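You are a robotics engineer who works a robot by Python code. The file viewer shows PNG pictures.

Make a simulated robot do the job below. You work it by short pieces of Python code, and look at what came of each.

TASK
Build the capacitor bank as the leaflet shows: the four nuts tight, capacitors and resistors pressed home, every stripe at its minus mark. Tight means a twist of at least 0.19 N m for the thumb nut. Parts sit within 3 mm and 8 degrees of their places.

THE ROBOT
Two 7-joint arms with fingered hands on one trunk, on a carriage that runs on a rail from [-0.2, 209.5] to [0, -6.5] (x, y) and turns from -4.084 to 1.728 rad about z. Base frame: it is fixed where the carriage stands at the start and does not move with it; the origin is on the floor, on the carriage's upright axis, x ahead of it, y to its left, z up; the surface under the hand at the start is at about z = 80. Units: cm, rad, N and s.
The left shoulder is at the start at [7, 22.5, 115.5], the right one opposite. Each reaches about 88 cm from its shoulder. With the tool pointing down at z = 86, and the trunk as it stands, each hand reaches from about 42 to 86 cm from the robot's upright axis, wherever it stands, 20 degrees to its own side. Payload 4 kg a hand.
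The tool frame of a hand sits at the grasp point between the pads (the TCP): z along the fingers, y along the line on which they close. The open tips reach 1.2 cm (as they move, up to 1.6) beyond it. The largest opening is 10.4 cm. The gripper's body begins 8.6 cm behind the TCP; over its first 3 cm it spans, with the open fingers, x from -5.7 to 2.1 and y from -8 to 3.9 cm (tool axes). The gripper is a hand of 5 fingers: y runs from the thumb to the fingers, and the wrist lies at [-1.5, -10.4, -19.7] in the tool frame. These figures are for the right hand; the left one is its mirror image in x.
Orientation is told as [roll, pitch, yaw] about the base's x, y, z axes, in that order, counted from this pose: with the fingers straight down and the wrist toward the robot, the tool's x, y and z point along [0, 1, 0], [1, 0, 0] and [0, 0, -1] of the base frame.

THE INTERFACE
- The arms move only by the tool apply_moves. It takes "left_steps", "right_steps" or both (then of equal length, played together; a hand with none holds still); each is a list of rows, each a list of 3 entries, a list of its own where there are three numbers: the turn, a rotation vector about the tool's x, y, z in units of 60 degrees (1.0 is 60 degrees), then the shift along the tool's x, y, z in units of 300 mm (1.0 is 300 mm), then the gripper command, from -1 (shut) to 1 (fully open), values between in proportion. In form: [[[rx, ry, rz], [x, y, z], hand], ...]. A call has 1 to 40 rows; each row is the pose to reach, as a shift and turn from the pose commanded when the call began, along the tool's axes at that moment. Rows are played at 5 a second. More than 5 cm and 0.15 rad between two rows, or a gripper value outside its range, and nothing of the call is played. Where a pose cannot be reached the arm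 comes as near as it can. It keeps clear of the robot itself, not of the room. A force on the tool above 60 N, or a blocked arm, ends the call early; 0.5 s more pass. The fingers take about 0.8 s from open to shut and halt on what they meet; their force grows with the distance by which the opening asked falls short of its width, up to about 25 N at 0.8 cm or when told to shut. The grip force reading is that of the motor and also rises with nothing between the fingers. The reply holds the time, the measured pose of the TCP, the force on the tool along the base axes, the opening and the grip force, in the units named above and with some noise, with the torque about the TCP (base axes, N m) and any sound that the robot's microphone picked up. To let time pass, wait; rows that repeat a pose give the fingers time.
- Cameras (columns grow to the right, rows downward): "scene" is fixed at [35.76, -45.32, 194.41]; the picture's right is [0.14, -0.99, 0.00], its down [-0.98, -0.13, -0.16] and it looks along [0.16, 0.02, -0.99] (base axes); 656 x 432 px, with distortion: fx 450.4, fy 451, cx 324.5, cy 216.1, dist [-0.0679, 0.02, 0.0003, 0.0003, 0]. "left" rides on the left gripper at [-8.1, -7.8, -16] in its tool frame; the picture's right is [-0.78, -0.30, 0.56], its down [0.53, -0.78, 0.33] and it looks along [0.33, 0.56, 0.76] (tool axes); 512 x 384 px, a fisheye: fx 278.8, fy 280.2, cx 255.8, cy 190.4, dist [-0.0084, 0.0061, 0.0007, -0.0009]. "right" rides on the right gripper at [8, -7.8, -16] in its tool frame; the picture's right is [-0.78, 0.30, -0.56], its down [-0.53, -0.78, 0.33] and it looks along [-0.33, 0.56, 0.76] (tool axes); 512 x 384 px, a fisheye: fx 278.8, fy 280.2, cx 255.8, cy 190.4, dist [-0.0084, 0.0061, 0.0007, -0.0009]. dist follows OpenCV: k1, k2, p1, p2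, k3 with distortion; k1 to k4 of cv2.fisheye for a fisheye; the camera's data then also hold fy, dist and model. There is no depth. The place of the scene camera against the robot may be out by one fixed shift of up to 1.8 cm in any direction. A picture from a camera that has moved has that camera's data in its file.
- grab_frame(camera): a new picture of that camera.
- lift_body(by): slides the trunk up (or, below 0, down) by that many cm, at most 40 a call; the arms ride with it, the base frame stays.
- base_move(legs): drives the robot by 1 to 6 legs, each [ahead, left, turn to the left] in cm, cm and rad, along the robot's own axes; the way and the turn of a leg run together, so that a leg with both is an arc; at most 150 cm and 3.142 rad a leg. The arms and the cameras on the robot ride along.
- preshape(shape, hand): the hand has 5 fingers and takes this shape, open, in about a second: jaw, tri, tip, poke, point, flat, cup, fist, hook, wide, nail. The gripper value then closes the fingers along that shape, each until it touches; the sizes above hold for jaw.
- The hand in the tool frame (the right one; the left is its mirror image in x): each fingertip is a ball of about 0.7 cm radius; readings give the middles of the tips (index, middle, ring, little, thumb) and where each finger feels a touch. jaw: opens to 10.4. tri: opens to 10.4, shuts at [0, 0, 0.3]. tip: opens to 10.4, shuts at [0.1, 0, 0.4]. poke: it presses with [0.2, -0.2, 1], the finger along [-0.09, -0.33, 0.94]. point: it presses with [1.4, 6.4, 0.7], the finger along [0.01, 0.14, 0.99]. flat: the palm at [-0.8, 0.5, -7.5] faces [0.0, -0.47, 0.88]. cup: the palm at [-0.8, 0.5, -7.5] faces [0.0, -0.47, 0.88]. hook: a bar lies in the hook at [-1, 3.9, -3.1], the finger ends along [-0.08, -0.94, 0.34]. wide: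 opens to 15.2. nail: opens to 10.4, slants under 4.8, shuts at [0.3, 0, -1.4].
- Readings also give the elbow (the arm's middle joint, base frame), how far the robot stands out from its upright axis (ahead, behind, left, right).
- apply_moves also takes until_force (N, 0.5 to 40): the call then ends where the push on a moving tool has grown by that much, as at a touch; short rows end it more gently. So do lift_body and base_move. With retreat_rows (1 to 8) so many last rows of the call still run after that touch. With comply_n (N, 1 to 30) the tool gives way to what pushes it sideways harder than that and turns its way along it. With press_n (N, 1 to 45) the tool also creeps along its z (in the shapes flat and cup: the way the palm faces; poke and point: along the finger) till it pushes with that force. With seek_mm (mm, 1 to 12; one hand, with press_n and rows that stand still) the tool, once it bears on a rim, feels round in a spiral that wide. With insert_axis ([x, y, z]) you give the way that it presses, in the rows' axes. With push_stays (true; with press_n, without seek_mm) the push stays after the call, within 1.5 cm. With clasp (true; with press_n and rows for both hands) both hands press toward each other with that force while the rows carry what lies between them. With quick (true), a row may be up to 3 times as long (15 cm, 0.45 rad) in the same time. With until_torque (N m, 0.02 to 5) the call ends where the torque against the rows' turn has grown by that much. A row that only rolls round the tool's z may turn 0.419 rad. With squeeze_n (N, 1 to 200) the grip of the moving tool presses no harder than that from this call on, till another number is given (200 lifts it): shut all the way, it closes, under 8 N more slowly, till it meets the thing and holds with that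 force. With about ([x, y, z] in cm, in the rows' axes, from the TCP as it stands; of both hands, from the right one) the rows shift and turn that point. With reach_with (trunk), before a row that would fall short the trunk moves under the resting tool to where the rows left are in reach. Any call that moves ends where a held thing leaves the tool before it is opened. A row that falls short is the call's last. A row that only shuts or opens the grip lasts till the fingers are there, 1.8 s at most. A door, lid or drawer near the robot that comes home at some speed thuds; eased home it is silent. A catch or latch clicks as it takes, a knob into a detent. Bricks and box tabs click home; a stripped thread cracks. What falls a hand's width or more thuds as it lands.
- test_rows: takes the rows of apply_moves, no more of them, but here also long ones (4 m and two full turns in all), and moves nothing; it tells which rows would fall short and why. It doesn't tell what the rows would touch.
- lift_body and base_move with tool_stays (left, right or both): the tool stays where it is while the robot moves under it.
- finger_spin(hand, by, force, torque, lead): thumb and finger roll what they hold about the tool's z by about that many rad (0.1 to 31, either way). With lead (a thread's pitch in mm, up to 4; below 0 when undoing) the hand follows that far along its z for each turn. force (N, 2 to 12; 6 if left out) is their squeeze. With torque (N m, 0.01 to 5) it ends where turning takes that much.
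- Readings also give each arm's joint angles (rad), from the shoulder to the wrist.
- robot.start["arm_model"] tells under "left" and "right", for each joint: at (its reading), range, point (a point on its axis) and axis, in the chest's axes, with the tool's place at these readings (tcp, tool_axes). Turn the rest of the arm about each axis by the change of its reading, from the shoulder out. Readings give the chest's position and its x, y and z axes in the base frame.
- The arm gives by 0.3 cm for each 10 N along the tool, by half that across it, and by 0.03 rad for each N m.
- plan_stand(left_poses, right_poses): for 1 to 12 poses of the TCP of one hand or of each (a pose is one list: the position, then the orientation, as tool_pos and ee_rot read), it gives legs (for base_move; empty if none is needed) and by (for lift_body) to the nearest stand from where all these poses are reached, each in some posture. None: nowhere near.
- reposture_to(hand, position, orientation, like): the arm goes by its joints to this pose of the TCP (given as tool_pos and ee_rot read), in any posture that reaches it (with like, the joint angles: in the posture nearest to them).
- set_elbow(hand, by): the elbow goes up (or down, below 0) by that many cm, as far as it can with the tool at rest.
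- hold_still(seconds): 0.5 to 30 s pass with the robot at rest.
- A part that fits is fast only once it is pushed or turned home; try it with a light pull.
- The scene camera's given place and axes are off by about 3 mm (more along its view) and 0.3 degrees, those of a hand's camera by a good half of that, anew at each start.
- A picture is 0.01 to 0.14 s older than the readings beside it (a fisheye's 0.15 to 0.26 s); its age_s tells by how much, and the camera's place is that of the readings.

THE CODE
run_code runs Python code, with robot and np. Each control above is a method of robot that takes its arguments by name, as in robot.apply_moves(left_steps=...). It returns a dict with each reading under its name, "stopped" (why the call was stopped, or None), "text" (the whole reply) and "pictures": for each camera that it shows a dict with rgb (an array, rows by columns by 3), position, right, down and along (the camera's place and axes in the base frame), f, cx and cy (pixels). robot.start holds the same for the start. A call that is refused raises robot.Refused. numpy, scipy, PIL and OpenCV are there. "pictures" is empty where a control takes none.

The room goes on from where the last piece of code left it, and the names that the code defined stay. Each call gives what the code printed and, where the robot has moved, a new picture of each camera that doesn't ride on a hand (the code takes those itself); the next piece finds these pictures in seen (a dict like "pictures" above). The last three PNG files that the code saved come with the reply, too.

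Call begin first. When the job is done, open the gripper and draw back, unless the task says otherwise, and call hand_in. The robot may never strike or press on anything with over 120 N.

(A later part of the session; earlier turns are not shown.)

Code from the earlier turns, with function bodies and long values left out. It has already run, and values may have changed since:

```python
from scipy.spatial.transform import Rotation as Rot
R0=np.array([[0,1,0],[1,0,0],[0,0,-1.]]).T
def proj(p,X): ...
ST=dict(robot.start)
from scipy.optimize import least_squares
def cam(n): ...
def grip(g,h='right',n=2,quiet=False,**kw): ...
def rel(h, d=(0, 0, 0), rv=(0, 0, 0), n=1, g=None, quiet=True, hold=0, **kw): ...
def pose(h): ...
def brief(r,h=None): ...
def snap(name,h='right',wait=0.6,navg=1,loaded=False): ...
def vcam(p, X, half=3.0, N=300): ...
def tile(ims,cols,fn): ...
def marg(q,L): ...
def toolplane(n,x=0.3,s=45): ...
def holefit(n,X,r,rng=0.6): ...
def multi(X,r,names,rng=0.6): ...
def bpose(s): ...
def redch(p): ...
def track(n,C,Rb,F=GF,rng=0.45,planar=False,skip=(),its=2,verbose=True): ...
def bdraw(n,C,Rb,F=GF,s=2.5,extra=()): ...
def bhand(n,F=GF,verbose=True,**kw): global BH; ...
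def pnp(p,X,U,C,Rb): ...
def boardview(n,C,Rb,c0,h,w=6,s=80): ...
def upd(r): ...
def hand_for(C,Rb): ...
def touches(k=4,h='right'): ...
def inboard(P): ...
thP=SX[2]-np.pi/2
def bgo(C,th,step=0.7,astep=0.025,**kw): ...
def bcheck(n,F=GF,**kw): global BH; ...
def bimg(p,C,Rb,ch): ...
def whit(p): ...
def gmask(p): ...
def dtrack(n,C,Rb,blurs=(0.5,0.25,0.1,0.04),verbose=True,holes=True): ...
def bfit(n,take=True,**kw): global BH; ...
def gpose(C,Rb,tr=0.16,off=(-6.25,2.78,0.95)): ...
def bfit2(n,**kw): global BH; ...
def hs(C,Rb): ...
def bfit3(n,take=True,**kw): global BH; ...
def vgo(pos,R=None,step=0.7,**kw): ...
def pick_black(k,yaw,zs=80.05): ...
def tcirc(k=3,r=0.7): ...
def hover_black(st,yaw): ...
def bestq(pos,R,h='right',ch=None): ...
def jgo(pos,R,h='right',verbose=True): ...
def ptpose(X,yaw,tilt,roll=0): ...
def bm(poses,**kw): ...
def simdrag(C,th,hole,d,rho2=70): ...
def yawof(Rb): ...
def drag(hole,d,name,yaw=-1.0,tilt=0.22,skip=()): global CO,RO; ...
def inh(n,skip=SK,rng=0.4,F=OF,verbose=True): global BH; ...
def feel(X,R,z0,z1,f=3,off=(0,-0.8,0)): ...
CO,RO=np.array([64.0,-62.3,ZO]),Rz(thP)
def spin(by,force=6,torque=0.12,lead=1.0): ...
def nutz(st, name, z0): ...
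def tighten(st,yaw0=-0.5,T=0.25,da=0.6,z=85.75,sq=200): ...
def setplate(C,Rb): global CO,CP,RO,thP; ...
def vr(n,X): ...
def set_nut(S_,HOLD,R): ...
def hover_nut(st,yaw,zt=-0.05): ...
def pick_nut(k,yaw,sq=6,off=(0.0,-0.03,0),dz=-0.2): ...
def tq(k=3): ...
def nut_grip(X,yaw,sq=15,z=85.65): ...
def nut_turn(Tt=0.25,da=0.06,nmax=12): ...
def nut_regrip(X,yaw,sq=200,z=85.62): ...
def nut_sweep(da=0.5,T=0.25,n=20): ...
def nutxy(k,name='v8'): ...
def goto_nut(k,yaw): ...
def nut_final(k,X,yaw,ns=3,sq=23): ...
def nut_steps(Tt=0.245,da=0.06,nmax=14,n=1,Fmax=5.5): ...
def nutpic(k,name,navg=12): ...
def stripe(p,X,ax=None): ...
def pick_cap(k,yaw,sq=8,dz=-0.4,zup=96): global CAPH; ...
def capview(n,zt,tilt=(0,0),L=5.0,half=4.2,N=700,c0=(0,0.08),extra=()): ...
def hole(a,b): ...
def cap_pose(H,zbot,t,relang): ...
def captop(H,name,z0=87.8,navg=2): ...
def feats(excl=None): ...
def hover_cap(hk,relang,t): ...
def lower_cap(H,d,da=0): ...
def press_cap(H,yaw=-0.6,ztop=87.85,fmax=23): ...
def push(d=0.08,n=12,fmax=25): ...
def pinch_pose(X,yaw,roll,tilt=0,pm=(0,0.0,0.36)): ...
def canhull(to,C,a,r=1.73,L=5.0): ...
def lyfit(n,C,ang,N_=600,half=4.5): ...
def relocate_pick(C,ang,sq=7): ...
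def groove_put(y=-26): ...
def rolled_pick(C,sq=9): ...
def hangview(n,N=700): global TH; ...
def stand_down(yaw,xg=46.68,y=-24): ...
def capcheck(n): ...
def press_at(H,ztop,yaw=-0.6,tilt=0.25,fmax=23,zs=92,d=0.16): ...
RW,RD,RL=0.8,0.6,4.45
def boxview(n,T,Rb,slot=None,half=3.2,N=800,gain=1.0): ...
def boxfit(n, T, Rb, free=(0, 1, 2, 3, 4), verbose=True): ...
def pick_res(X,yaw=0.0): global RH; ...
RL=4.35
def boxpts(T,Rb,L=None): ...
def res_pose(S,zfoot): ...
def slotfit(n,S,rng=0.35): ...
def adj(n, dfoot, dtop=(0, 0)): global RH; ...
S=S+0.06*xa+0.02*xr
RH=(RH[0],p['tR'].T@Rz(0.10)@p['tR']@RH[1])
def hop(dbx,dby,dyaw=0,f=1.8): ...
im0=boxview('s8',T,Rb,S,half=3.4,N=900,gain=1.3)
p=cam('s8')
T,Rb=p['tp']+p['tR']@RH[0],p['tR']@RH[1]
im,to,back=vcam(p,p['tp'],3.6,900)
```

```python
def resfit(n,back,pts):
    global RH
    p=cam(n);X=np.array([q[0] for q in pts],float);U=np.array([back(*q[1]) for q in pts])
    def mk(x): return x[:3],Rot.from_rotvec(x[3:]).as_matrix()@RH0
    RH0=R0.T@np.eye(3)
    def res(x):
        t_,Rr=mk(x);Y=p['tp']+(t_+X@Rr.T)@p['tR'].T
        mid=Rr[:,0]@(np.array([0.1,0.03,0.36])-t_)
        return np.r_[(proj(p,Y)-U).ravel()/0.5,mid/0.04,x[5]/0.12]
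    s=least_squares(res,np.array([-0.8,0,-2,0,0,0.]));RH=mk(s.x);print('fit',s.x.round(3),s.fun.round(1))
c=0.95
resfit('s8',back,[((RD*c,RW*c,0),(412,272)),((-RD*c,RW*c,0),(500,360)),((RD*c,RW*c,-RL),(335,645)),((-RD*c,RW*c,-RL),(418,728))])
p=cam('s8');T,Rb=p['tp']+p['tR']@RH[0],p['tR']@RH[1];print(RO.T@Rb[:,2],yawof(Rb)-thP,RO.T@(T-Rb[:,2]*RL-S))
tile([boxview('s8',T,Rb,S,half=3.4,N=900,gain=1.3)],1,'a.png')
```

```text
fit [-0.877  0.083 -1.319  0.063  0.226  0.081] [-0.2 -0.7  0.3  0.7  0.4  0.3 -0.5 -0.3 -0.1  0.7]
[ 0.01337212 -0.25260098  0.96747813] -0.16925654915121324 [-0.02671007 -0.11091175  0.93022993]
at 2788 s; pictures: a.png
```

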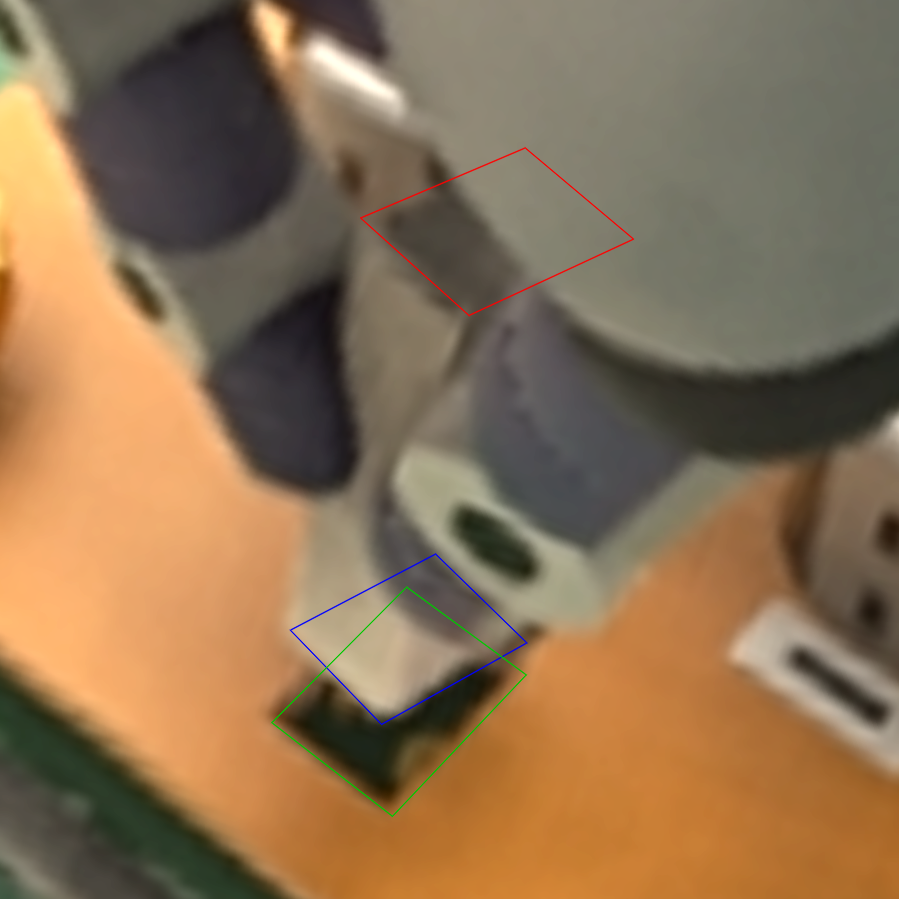

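```python
import inspect
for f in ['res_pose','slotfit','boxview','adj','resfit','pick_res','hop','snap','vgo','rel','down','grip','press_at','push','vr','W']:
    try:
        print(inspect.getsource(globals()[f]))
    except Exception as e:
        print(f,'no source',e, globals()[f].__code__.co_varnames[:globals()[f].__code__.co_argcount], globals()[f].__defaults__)
print(RH,S)
brief()
```

```text
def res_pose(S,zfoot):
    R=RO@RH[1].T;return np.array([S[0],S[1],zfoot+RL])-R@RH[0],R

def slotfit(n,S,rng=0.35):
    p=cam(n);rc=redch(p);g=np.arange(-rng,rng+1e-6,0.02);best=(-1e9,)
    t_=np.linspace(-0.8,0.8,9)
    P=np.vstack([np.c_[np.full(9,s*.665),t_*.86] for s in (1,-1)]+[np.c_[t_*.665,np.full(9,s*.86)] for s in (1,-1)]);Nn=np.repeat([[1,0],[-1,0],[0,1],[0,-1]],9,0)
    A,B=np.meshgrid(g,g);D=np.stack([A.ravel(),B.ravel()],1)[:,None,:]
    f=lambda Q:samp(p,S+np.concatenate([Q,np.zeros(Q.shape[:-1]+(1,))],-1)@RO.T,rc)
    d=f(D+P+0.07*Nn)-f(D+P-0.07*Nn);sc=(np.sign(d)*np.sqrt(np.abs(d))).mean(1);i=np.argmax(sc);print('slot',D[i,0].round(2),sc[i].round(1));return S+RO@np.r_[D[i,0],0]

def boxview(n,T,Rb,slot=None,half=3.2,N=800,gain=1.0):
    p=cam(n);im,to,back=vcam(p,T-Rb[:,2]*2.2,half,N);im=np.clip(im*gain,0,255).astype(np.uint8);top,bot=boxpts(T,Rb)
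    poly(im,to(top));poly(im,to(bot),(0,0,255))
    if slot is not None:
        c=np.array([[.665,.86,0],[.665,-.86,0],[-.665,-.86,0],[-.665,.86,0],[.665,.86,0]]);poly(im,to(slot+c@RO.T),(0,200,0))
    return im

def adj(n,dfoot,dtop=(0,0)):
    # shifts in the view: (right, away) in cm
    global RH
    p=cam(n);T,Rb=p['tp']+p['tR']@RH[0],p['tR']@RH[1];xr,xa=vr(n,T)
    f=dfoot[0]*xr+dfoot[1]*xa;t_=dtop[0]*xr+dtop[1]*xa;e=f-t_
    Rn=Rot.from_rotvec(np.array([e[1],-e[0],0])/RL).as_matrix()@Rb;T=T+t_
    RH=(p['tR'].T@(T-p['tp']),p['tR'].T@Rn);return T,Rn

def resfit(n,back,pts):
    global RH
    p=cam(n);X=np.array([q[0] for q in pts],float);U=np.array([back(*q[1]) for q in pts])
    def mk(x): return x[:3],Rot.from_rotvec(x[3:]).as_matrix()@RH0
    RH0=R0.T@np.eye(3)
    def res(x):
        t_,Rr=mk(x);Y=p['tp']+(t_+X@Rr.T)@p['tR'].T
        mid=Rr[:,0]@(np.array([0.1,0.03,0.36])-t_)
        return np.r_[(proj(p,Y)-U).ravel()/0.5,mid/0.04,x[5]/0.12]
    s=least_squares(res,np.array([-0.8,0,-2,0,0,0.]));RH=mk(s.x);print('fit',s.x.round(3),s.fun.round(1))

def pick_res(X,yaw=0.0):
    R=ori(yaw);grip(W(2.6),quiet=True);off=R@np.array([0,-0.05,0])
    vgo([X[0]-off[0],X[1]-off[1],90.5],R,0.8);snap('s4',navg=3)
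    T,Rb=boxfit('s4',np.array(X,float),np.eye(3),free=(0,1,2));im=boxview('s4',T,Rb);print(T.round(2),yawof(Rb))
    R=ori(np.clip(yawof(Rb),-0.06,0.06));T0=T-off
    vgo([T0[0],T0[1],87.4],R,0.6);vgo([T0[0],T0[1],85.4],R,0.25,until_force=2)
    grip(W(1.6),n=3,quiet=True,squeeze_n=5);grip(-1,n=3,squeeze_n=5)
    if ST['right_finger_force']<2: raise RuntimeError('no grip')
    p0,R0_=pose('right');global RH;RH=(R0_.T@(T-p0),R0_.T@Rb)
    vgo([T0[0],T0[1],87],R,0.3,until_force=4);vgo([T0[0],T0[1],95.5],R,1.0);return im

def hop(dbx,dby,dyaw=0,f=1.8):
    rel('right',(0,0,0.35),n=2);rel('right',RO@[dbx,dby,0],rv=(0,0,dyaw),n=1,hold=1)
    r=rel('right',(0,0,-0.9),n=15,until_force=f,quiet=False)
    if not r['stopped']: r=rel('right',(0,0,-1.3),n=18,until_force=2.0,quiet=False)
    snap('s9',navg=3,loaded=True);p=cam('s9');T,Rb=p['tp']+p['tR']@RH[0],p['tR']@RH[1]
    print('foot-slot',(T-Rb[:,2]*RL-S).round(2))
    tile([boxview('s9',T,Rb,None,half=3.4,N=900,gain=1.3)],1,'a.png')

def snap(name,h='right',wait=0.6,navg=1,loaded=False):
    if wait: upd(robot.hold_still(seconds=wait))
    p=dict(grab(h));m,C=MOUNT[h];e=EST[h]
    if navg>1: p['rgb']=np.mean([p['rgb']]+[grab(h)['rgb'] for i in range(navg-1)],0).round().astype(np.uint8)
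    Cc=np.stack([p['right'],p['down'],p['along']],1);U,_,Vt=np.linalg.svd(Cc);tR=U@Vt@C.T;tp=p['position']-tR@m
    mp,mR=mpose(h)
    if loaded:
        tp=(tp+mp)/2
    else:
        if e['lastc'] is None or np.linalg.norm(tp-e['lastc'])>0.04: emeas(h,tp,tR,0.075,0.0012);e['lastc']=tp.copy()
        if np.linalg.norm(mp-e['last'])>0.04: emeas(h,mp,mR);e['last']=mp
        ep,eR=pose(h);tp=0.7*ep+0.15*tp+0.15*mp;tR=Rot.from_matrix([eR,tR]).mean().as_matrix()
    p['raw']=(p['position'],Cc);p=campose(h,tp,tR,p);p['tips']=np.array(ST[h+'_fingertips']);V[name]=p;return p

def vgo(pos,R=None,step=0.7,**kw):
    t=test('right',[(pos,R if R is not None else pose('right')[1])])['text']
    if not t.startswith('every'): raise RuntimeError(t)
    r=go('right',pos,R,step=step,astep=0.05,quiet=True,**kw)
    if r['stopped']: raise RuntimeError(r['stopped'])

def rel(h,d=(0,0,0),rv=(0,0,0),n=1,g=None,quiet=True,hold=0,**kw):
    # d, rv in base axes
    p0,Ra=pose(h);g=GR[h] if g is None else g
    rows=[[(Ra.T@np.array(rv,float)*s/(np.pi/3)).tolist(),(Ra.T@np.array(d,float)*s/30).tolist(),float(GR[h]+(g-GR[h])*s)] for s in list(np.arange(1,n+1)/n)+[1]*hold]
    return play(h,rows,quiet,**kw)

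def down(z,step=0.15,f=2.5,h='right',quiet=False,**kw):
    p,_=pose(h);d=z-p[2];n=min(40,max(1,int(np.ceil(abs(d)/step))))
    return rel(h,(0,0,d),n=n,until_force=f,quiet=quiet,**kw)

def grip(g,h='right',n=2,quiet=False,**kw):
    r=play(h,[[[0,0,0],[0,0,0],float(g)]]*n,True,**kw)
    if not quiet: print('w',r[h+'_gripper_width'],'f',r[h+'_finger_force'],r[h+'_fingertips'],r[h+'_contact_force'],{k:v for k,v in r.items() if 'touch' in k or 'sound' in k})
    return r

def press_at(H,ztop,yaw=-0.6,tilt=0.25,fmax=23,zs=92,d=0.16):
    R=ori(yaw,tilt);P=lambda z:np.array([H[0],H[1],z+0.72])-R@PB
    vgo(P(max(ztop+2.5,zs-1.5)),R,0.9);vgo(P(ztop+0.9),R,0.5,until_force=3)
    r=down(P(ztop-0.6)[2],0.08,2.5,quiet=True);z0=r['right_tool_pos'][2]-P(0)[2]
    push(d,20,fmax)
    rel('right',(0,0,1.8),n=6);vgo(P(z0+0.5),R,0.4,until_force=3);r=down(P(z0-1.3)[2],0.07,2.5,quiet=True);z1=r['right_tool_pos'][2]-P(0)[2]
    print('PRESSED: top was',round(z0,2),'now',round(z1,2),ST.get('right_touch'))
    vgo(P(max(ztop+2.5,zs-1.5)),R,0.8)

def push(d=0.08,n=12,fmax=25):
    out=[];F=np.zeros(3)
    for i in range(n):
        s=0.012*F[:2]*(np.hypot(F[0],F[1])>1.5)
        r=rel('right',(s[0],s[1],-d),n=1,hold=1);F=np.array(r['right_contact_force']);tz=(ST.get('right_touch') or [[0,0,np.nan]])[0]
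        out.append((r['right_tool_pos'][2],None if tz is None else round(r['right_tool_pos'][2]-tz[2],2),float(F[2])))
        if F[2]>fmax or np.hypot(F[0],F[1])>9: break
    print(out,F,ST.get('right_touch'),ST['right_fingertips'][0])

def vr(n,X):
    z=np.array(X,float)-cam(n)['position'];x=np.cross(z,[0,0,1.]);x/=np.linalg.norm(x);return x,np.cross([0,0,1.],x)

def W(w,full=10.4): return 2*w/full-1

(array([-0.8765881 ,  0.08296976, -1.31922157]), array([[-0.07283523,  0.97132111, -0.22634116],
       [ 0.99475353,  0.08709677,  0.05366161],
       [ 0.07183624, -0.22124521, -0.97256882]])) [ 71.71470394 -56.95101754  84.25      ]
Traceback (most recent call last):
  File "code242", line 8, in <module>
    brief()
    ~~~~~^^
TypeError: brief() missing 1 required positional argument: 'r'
at 2788 s; pictures: none, as the robot has not moved
```

```python
snap('s9',navg=4);p=cam('s9');T,Rb=p['tp']+p['tR']@RH[0],p['tR']@RH[1]
print(pose('right')[0],T,T-Rb[:,2]*RL-S,ST['right_gripper_width'],ST['right_finger_force'],ST['right_fingertips'],ST.get('right_touch'))
tile([boxview('s9',T,Rb,S,half=3.6,N=900,gain=1.3),vcam(p,T-Rb[:,2]*2.2,3.6,900)[0]],2,'a.png')
from PIL import Image
Image.fromarray(p['rgb']).resize((1024,768),Image.LANCZOS).save('b.png')
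```

```text
[ 71.47157827 -57.13940624  88.1184651 ] [ 70.65126904 -57.5294052   89.38609946] [-0.11181425 -0.02689638  0.92744462] 0.33 3.1 [[0.12, 0.82, 0.42], [-0.88, -0.3, -5.38], [-2.51, -0.54, -6.24], [-3.6, -0.66, -6.74], [0.1, -0.93, 0.17]] [[0.2, 0.53, 0.42], None, None, None, [0.1, -0.59, 0.3]]
at 2789 s; pictures: scene, a.png, b.png
```

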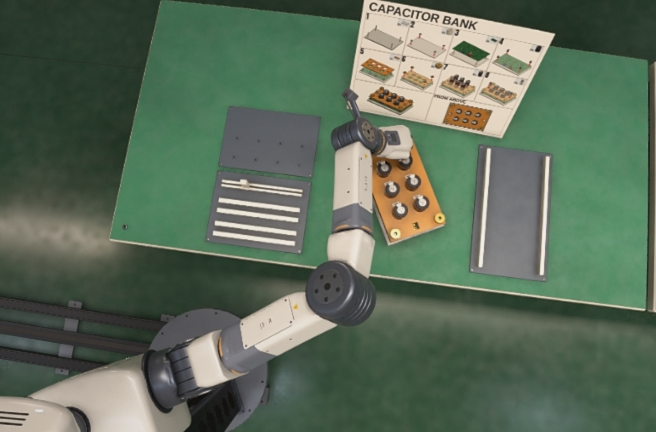

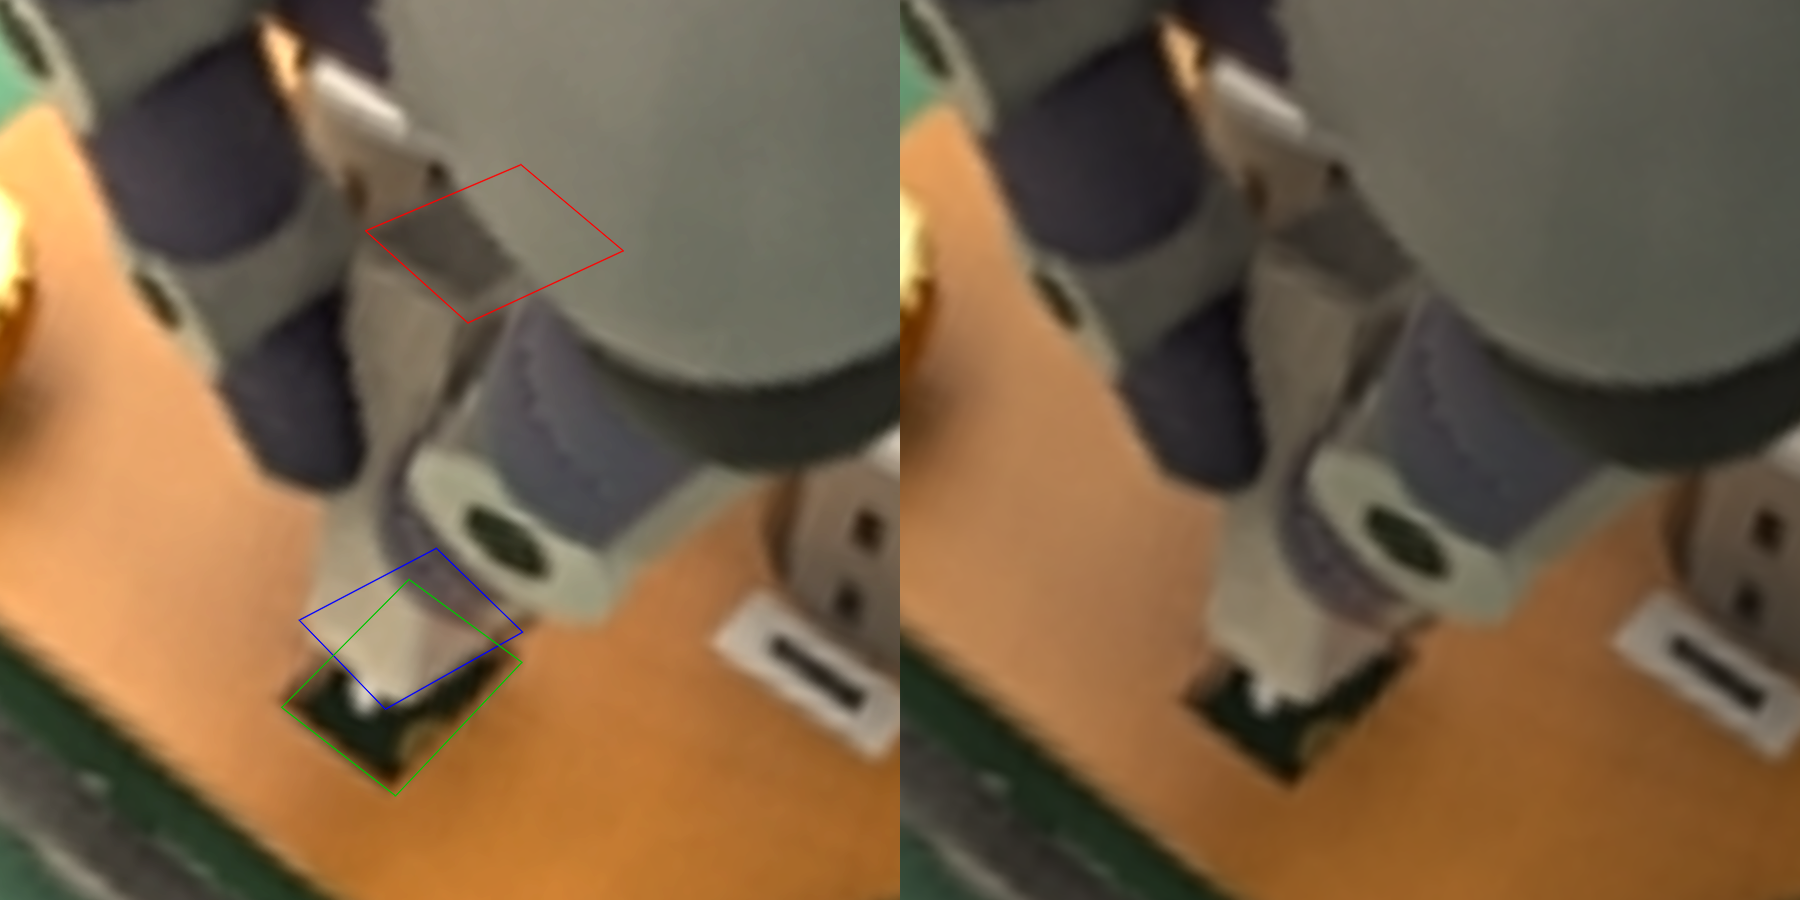

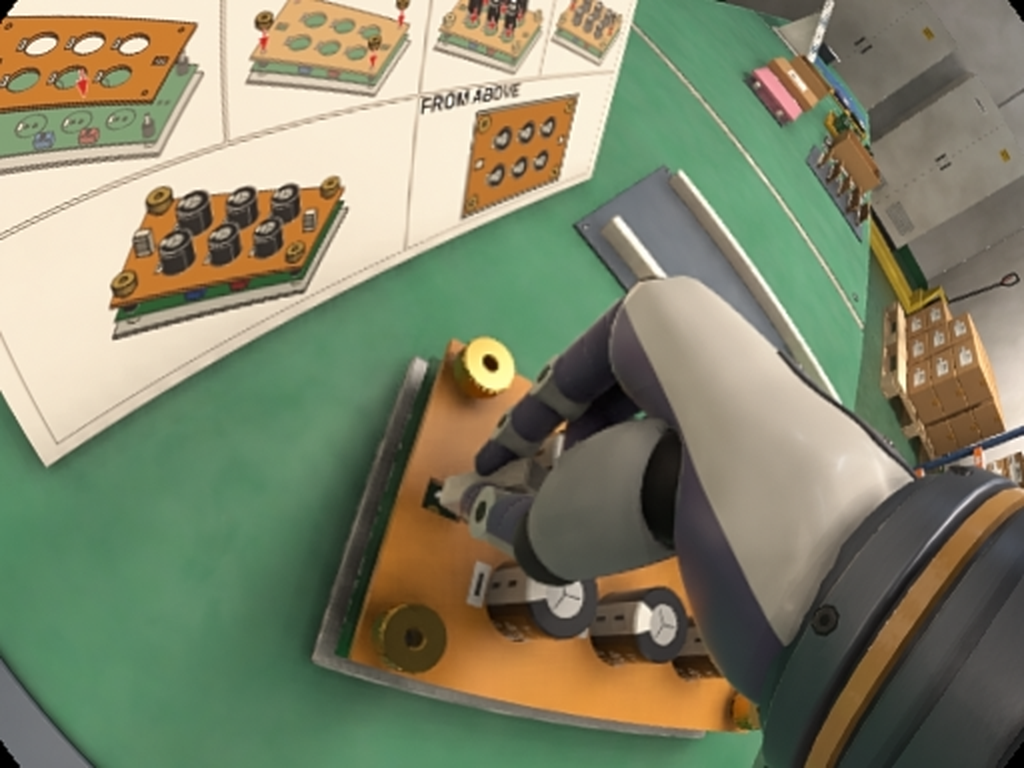

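```python
ps,R=res_pose(S,85.4);print(ps,yawof(R),R.round(2))
rel('right',(0,0,0.3),n=2)
vgo(ps,R,0.3)
snap('s9',navg=4);p=cam('s9');T,Rb=p['tp']+p['tR']@RH[0],p['tR']@RH[1]
print(pose('right')[0],T,T-Rb[:,2]*RL-S,ST['right_gripper_width'],ST['right_finger_force'],ST['right_fingertips'],ST.get('right_touch'))
S2=slotfit('s9',hole(0,10.2));print(S2)
tile([boxview('s9',T,Rb,S,half=3.6,N=900,gain=1.3),vcam(p,T-Rb[:,2]*2.2,3.6,900)[0]],2,'a.png')
```

```text
[ 72.18312519 -56.65380263  88.26410597] 0.5470777843595265 [[ 0.83  0.53 -0.16]
 [ 0.51 -0.85 -0.16]
 [-0.23  0.05 -0.97]]
[ 72.18120535 -56.62708276  88.19964102] [ 71.70846021 -56.91738821  89.66210433] [-0.00113831  0.04625238  1.06212564] 0.33 3.1 [[0.12, 0.82, 0.42], [-0.88, -0.3, -5.38], [-2.51, -0.54, -6.24], [-3.6, -0.66, -6.74], [0.1, -0.93, 0.17]] [[0.23, 0.53, 0.36], None, None, None, [0.16, -0.49, 0.35]]
slot [ 0.01 -0.09] 6.5
[ 71.72969869 -56.90604309  84.25      ]
at 2792 s; pictures: scene, a.png
```

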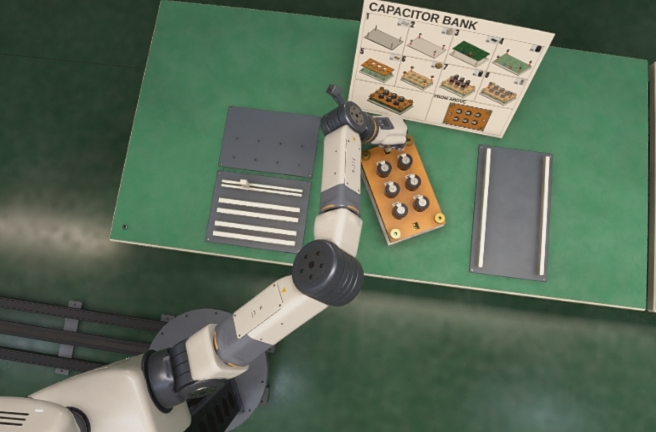

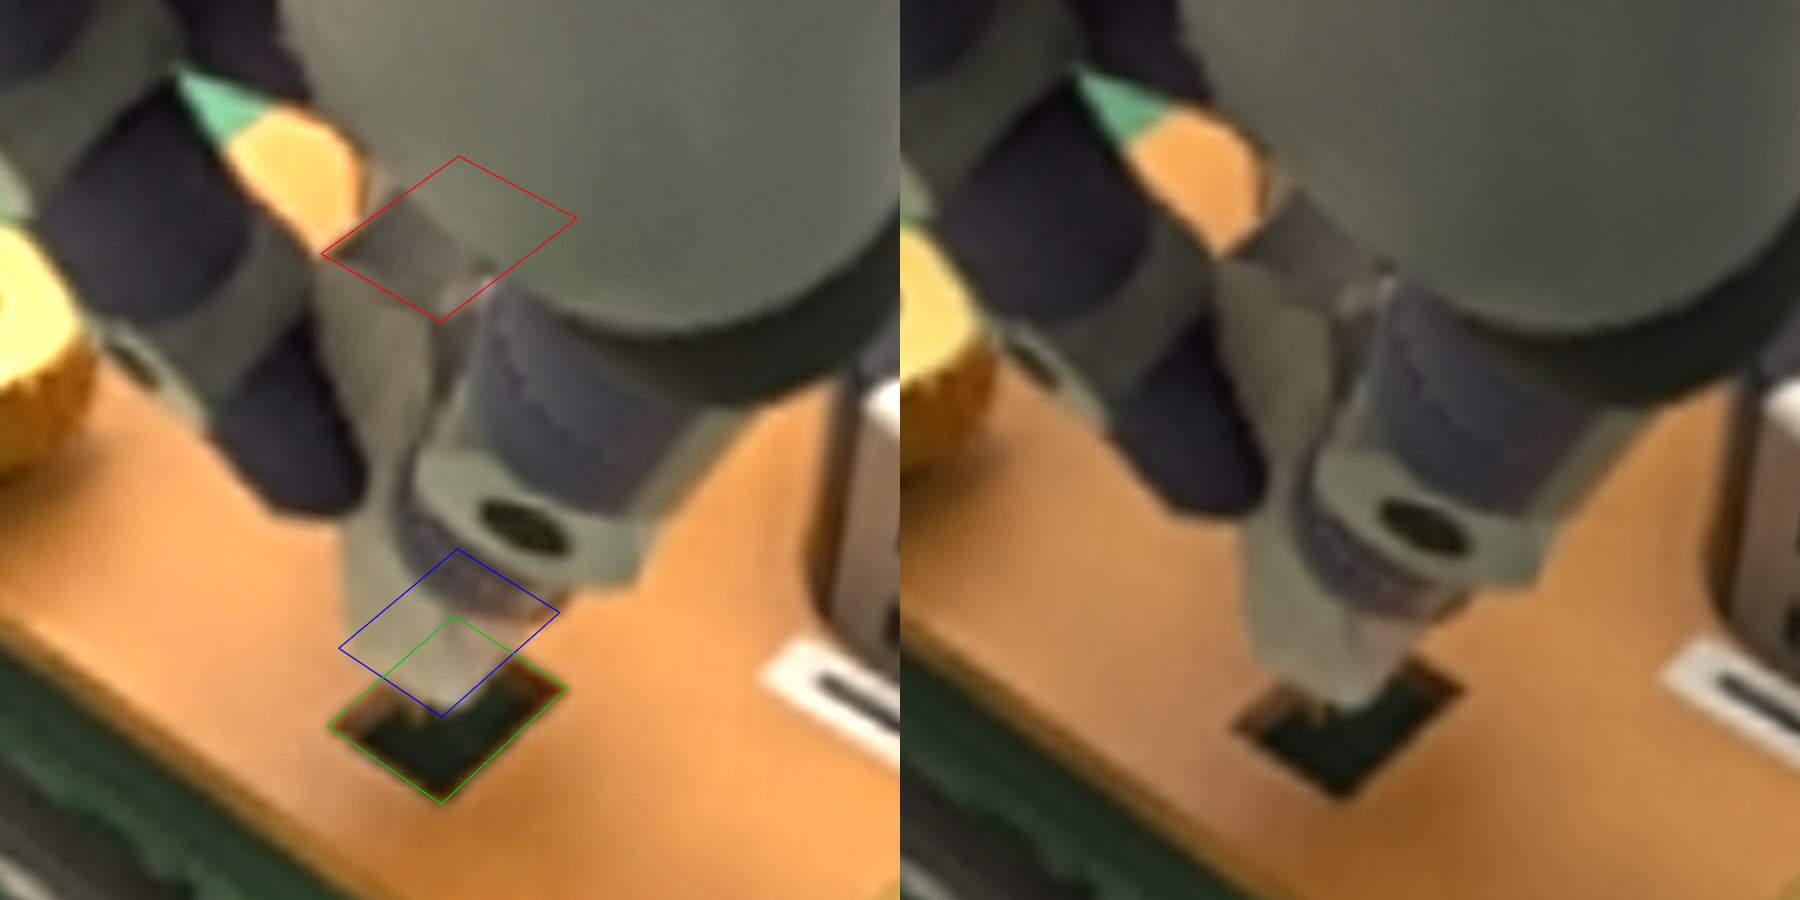

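```python
T,Rb=adj('s9',(0.04,0.03),(0.0,0.0))
S=(S+S2)/2
ps,R=res_pose(S,84.9);vgo(ps,R,0.15)
r=rel('right',(0,0,-1.0),n=16,until_force=1.5,quiet=False)
snap('s9',navg=4,loaded=True);p=cam('s9');T,Rb=p['tp']+p['tR']@RH[0],p['tR']@RH[1]
print(pose('right')[0],T,T-Rb[:,2]*RL-S,ST['right_gripper_width'],ST['right_finger_force'],ST.get('right_touch'),ST['right_contact_force'])
tile([boxview('s9',T,Rb,S,half=3.6,N=900,gain=1.3),vcam(p,T-Rb[:,2]*2.2,3.6,900)[0]],2,'a.png')
```

```text
t=2796.2 STOP: stopped in row 16 (right hand): the force on the tool changed by as much as was asked; the commanded pose now lies on the row's line, as far along as the tool got | r [72.17, -56.79, 87.09] [-0.216, -0.056, -1.017] F[0.0, -0.1, -0.3] T[0.0, 0.01, 0.01] w0.31 g3.4  {'right_touch': [[0.16, 0.64, 0.38], None, None, None, [0.16, -0.58, 0.27]]}
[ 72.17 -56.79  87.09] [ 71.80974461 -57.08870942  88.49202037] [ 0.0738196  -0.15492073 -0.10795481] 0.31 3.3 [[0.21, 0.66, 0.38], None, None, None, [0.07, -0.59, 0.29]] [0.4, 1.1, 0.8]
at 2797 s; pictures: scene, a.png
```

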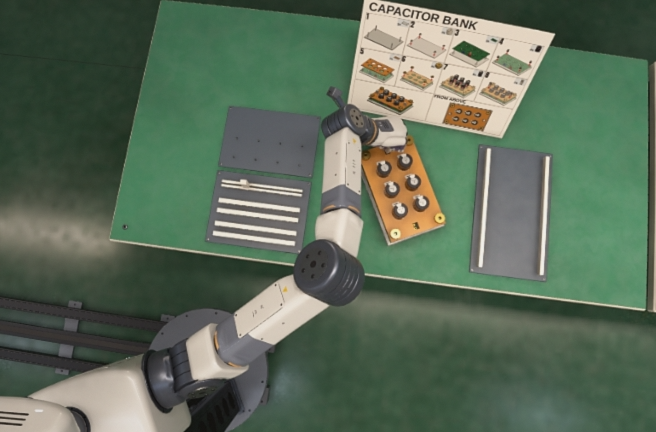

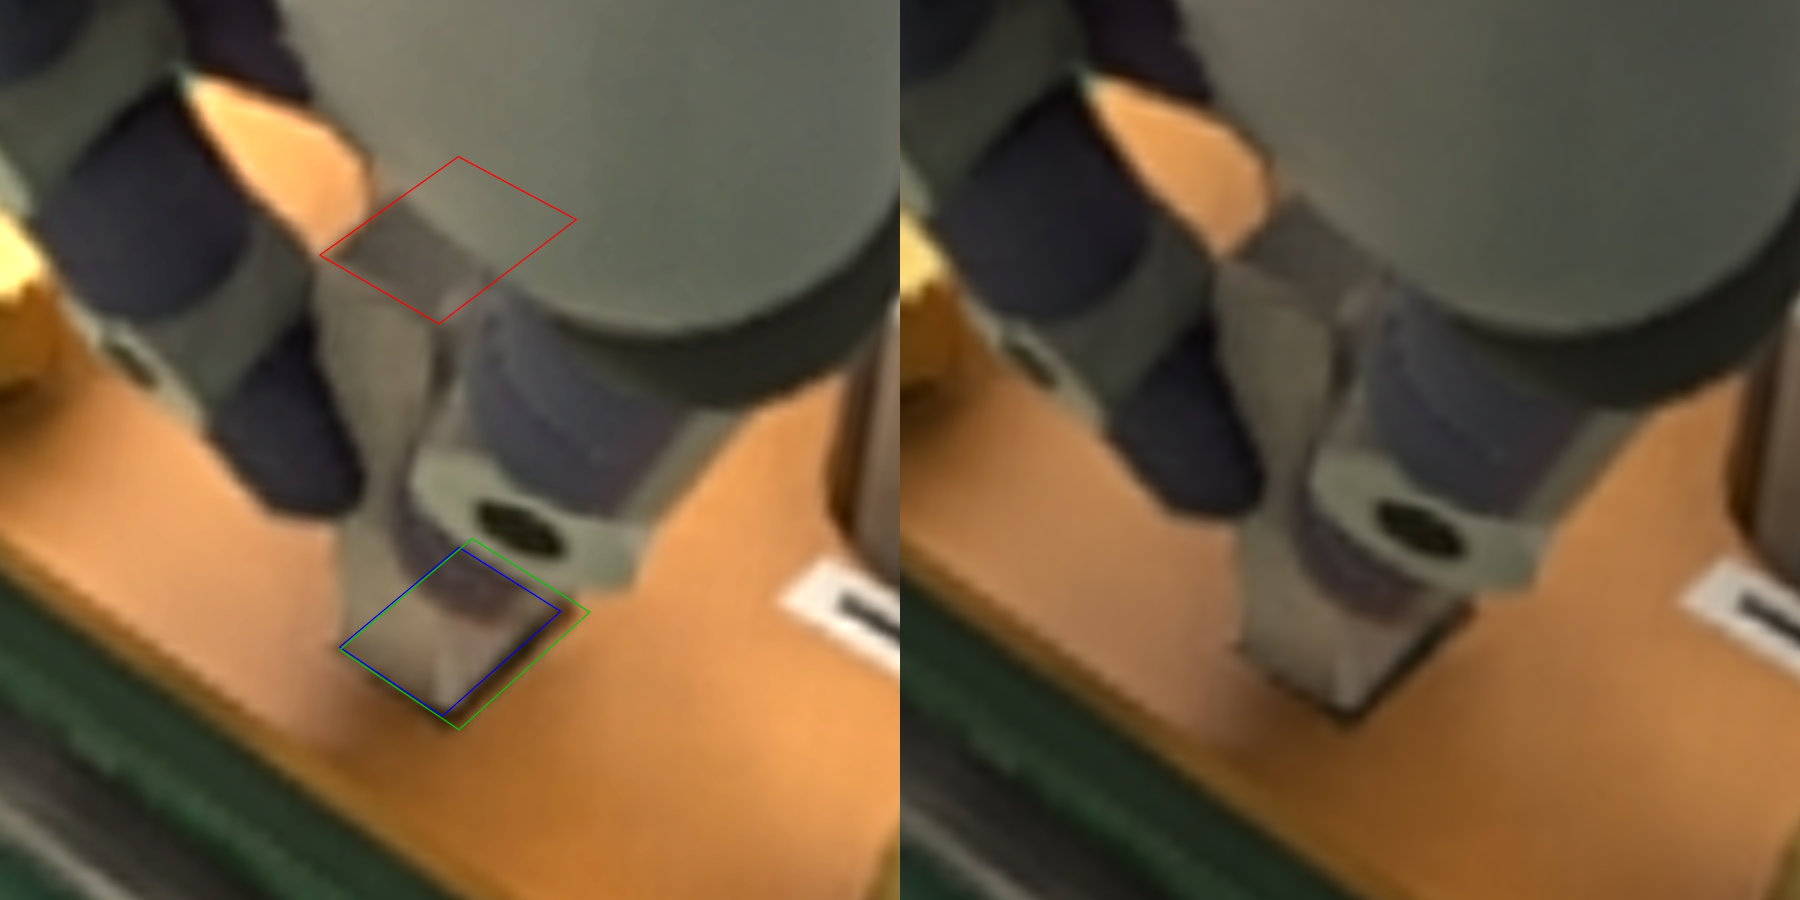

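```python
def look9(n='s9',slot=True):
    snap(n,navg=4,loaded=True);p=cam(n);T,Rb=p['tp']+p['tR']@RH[0],p['tR']@RH[1]
    print(pose('right')[0].round(2),'foot-slot',(RO.T@(T-Rb[:,2]*RL-S)).round(2),ST['right_gripper_width'],ST['right_finger_force'],ST.get('right_touch'),ST['right_contact_force'])
    tile([boxview(n,T,Rb,S if slot else None,half=3.6,N=900,gain=1.3),vcam(p,T-Rb[:,2]*2.2,3.6,900)[0]],2,'a.png')
rel('right',RO@[-0.12,0,0.05],n=3,hold=1)
r=rel('right',(0,0,-0.6),n=12,until_force=1.5,quiet=False)
look9()
```

```text
t=2799.3 STOP: stopped in row 6 (right hand): the force on the tool changed by as much as was asked; the commanded pose now lies on the row's line, as far along as the tool got | r [72.21, -56.66, 87.02] [-0.216, -0.056, -1.017] F[-0.7, -0.8, 0.4] T[0.0, 0.0, -0.02] w0.23 g4.2  {'right_touch': [[0.17, 0.67, 0.38], None, None, None, [0.08, -0.61, 0.25]]}
[ 72.21 -56.66  87.02] foot-slot [-0.04 -0.06 -0.15] 0.23 3.2 [[0.16, 0.55, 0.36], None, None, None, [0.09, -0.61, 0.31]] [-0.3, -0.2, 1.2]
at 2800 s; pictures: scene, a.png
```

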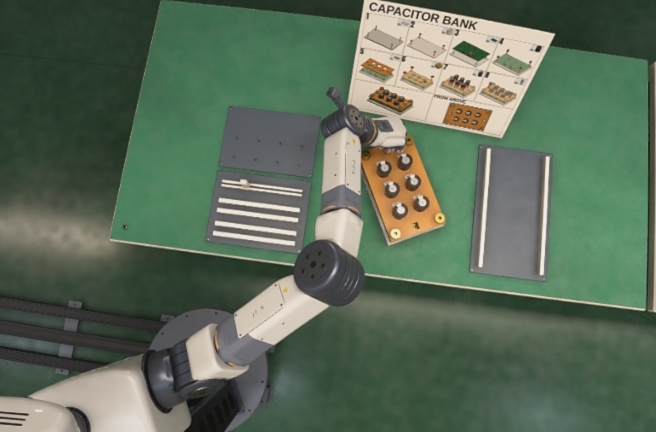

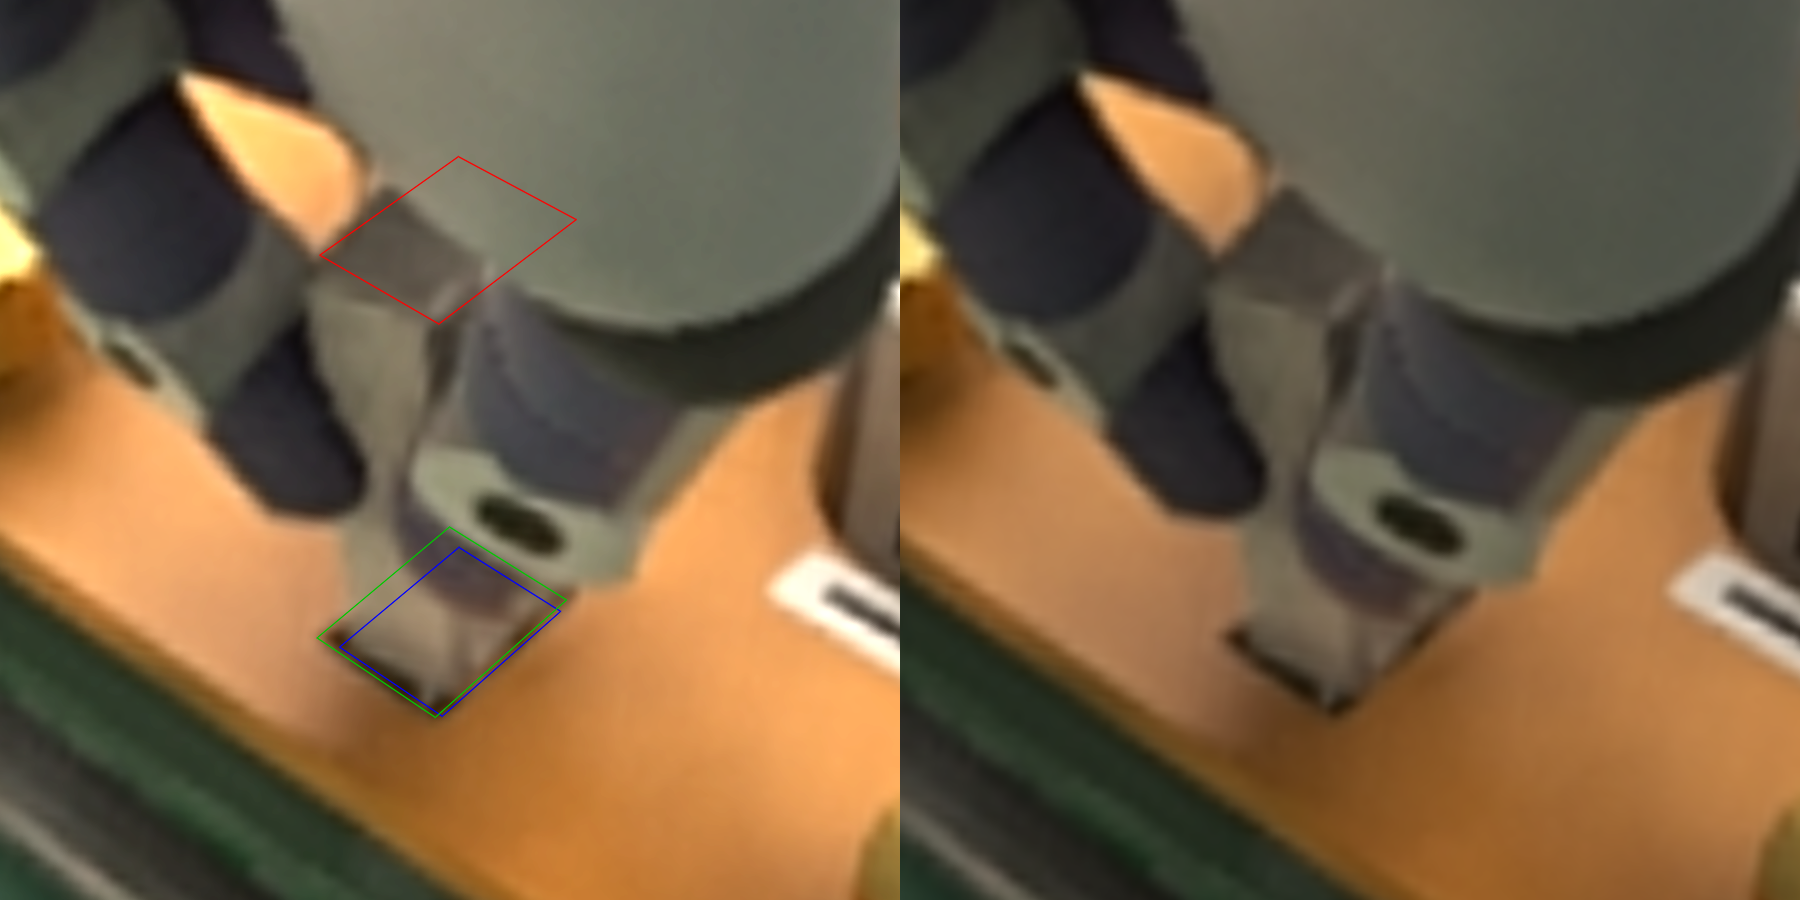

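```python
rel('right',RO@[0,0,0.12],n=2)
rel('right',RO@[0.03,0.17,0.0],n=3,hold=1)
look9()
```

```text
[ 72.4  -56.58  87.17] foot-slot [0.05 0.2  0.04] 0.23 3.6 [[0.11, 0.62, 0.34], None, None, None, [0.08, -0.56, 0.31]] [0.5, 0.5, 0.6]
at 2802 s; pictures: scene, a.png
```

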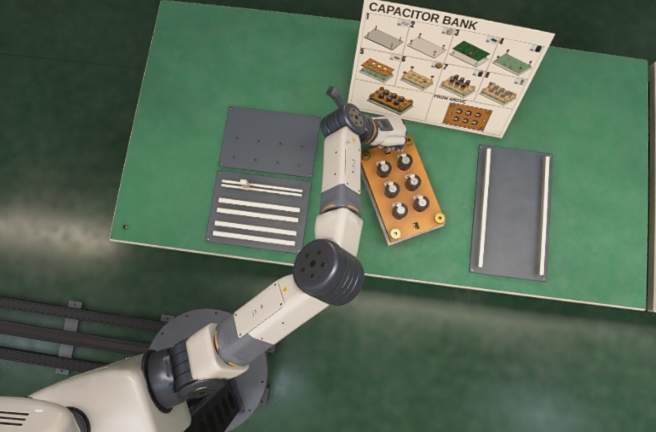

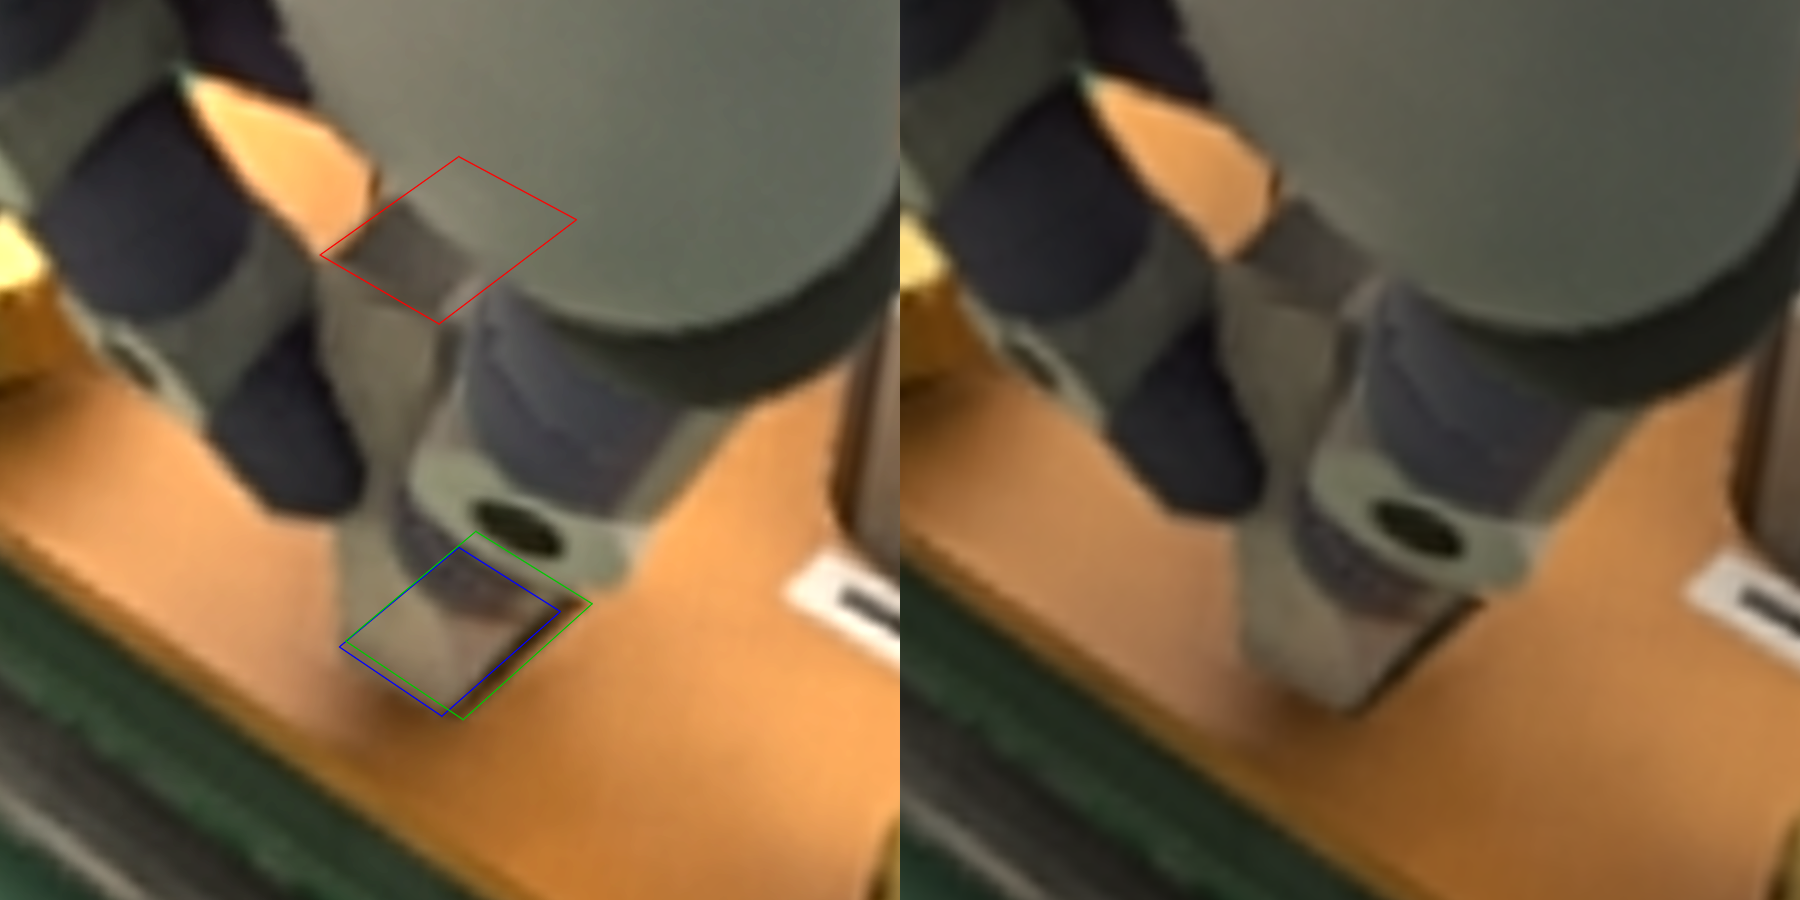

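```python
def lean_pose(S,off,zfoot,lean):
    # lean: (toward +bx, toward +by) in rad ; off in plate coords
    u=RO@np.r_[lean,0];Rb=Rot.from_rotvec(np.cross([0,0,1.],u)).as_matrix()@RO
    R=Rb@RH[1].T;foot=S+RO@np.r_[off,0];foot[2]=zfoot
    return foot+Rb[:,2]*RL-R@RH[0],R
rel('right',(0,0,0.35),n=2)
ps,R=lean_pose(S,(0.12,-0.12),84.7,(-0.12,0.12));vgo(ps,R,0.2)
r=rel('right',(0,0,-0.8),n=16,until_force=1.5,quiet=False)
look9()
```

```text
t=2807.7 STOP: stopped in row 16 (right hand): the force on the tool changed by as much as was asked; the commanded pose now lies on the row's line, as far along as the tool got | r [72.37, -56.2, 86.88] [-0.352, -0.163, -0.995] F[0.7, -0.2, 0.2] T[0.02, -0.01, 0.0] w0.22 g3.6  {'right_touch': [[0.09, 0.56, 0.37], None, None, None, [0.08, -0.63, 0.35]]}
[ 72.37 -56.2   86.88] foot-slot [ 0.   -0.02 -0.2 ] 0.22 3.7 [[0.11, 0.64, 0.37], None, None, None, [0.14, -0.6, 0.35]] [0.9, 0.2, 1.0]
at 2808 s; pictures: scene, a.png
```

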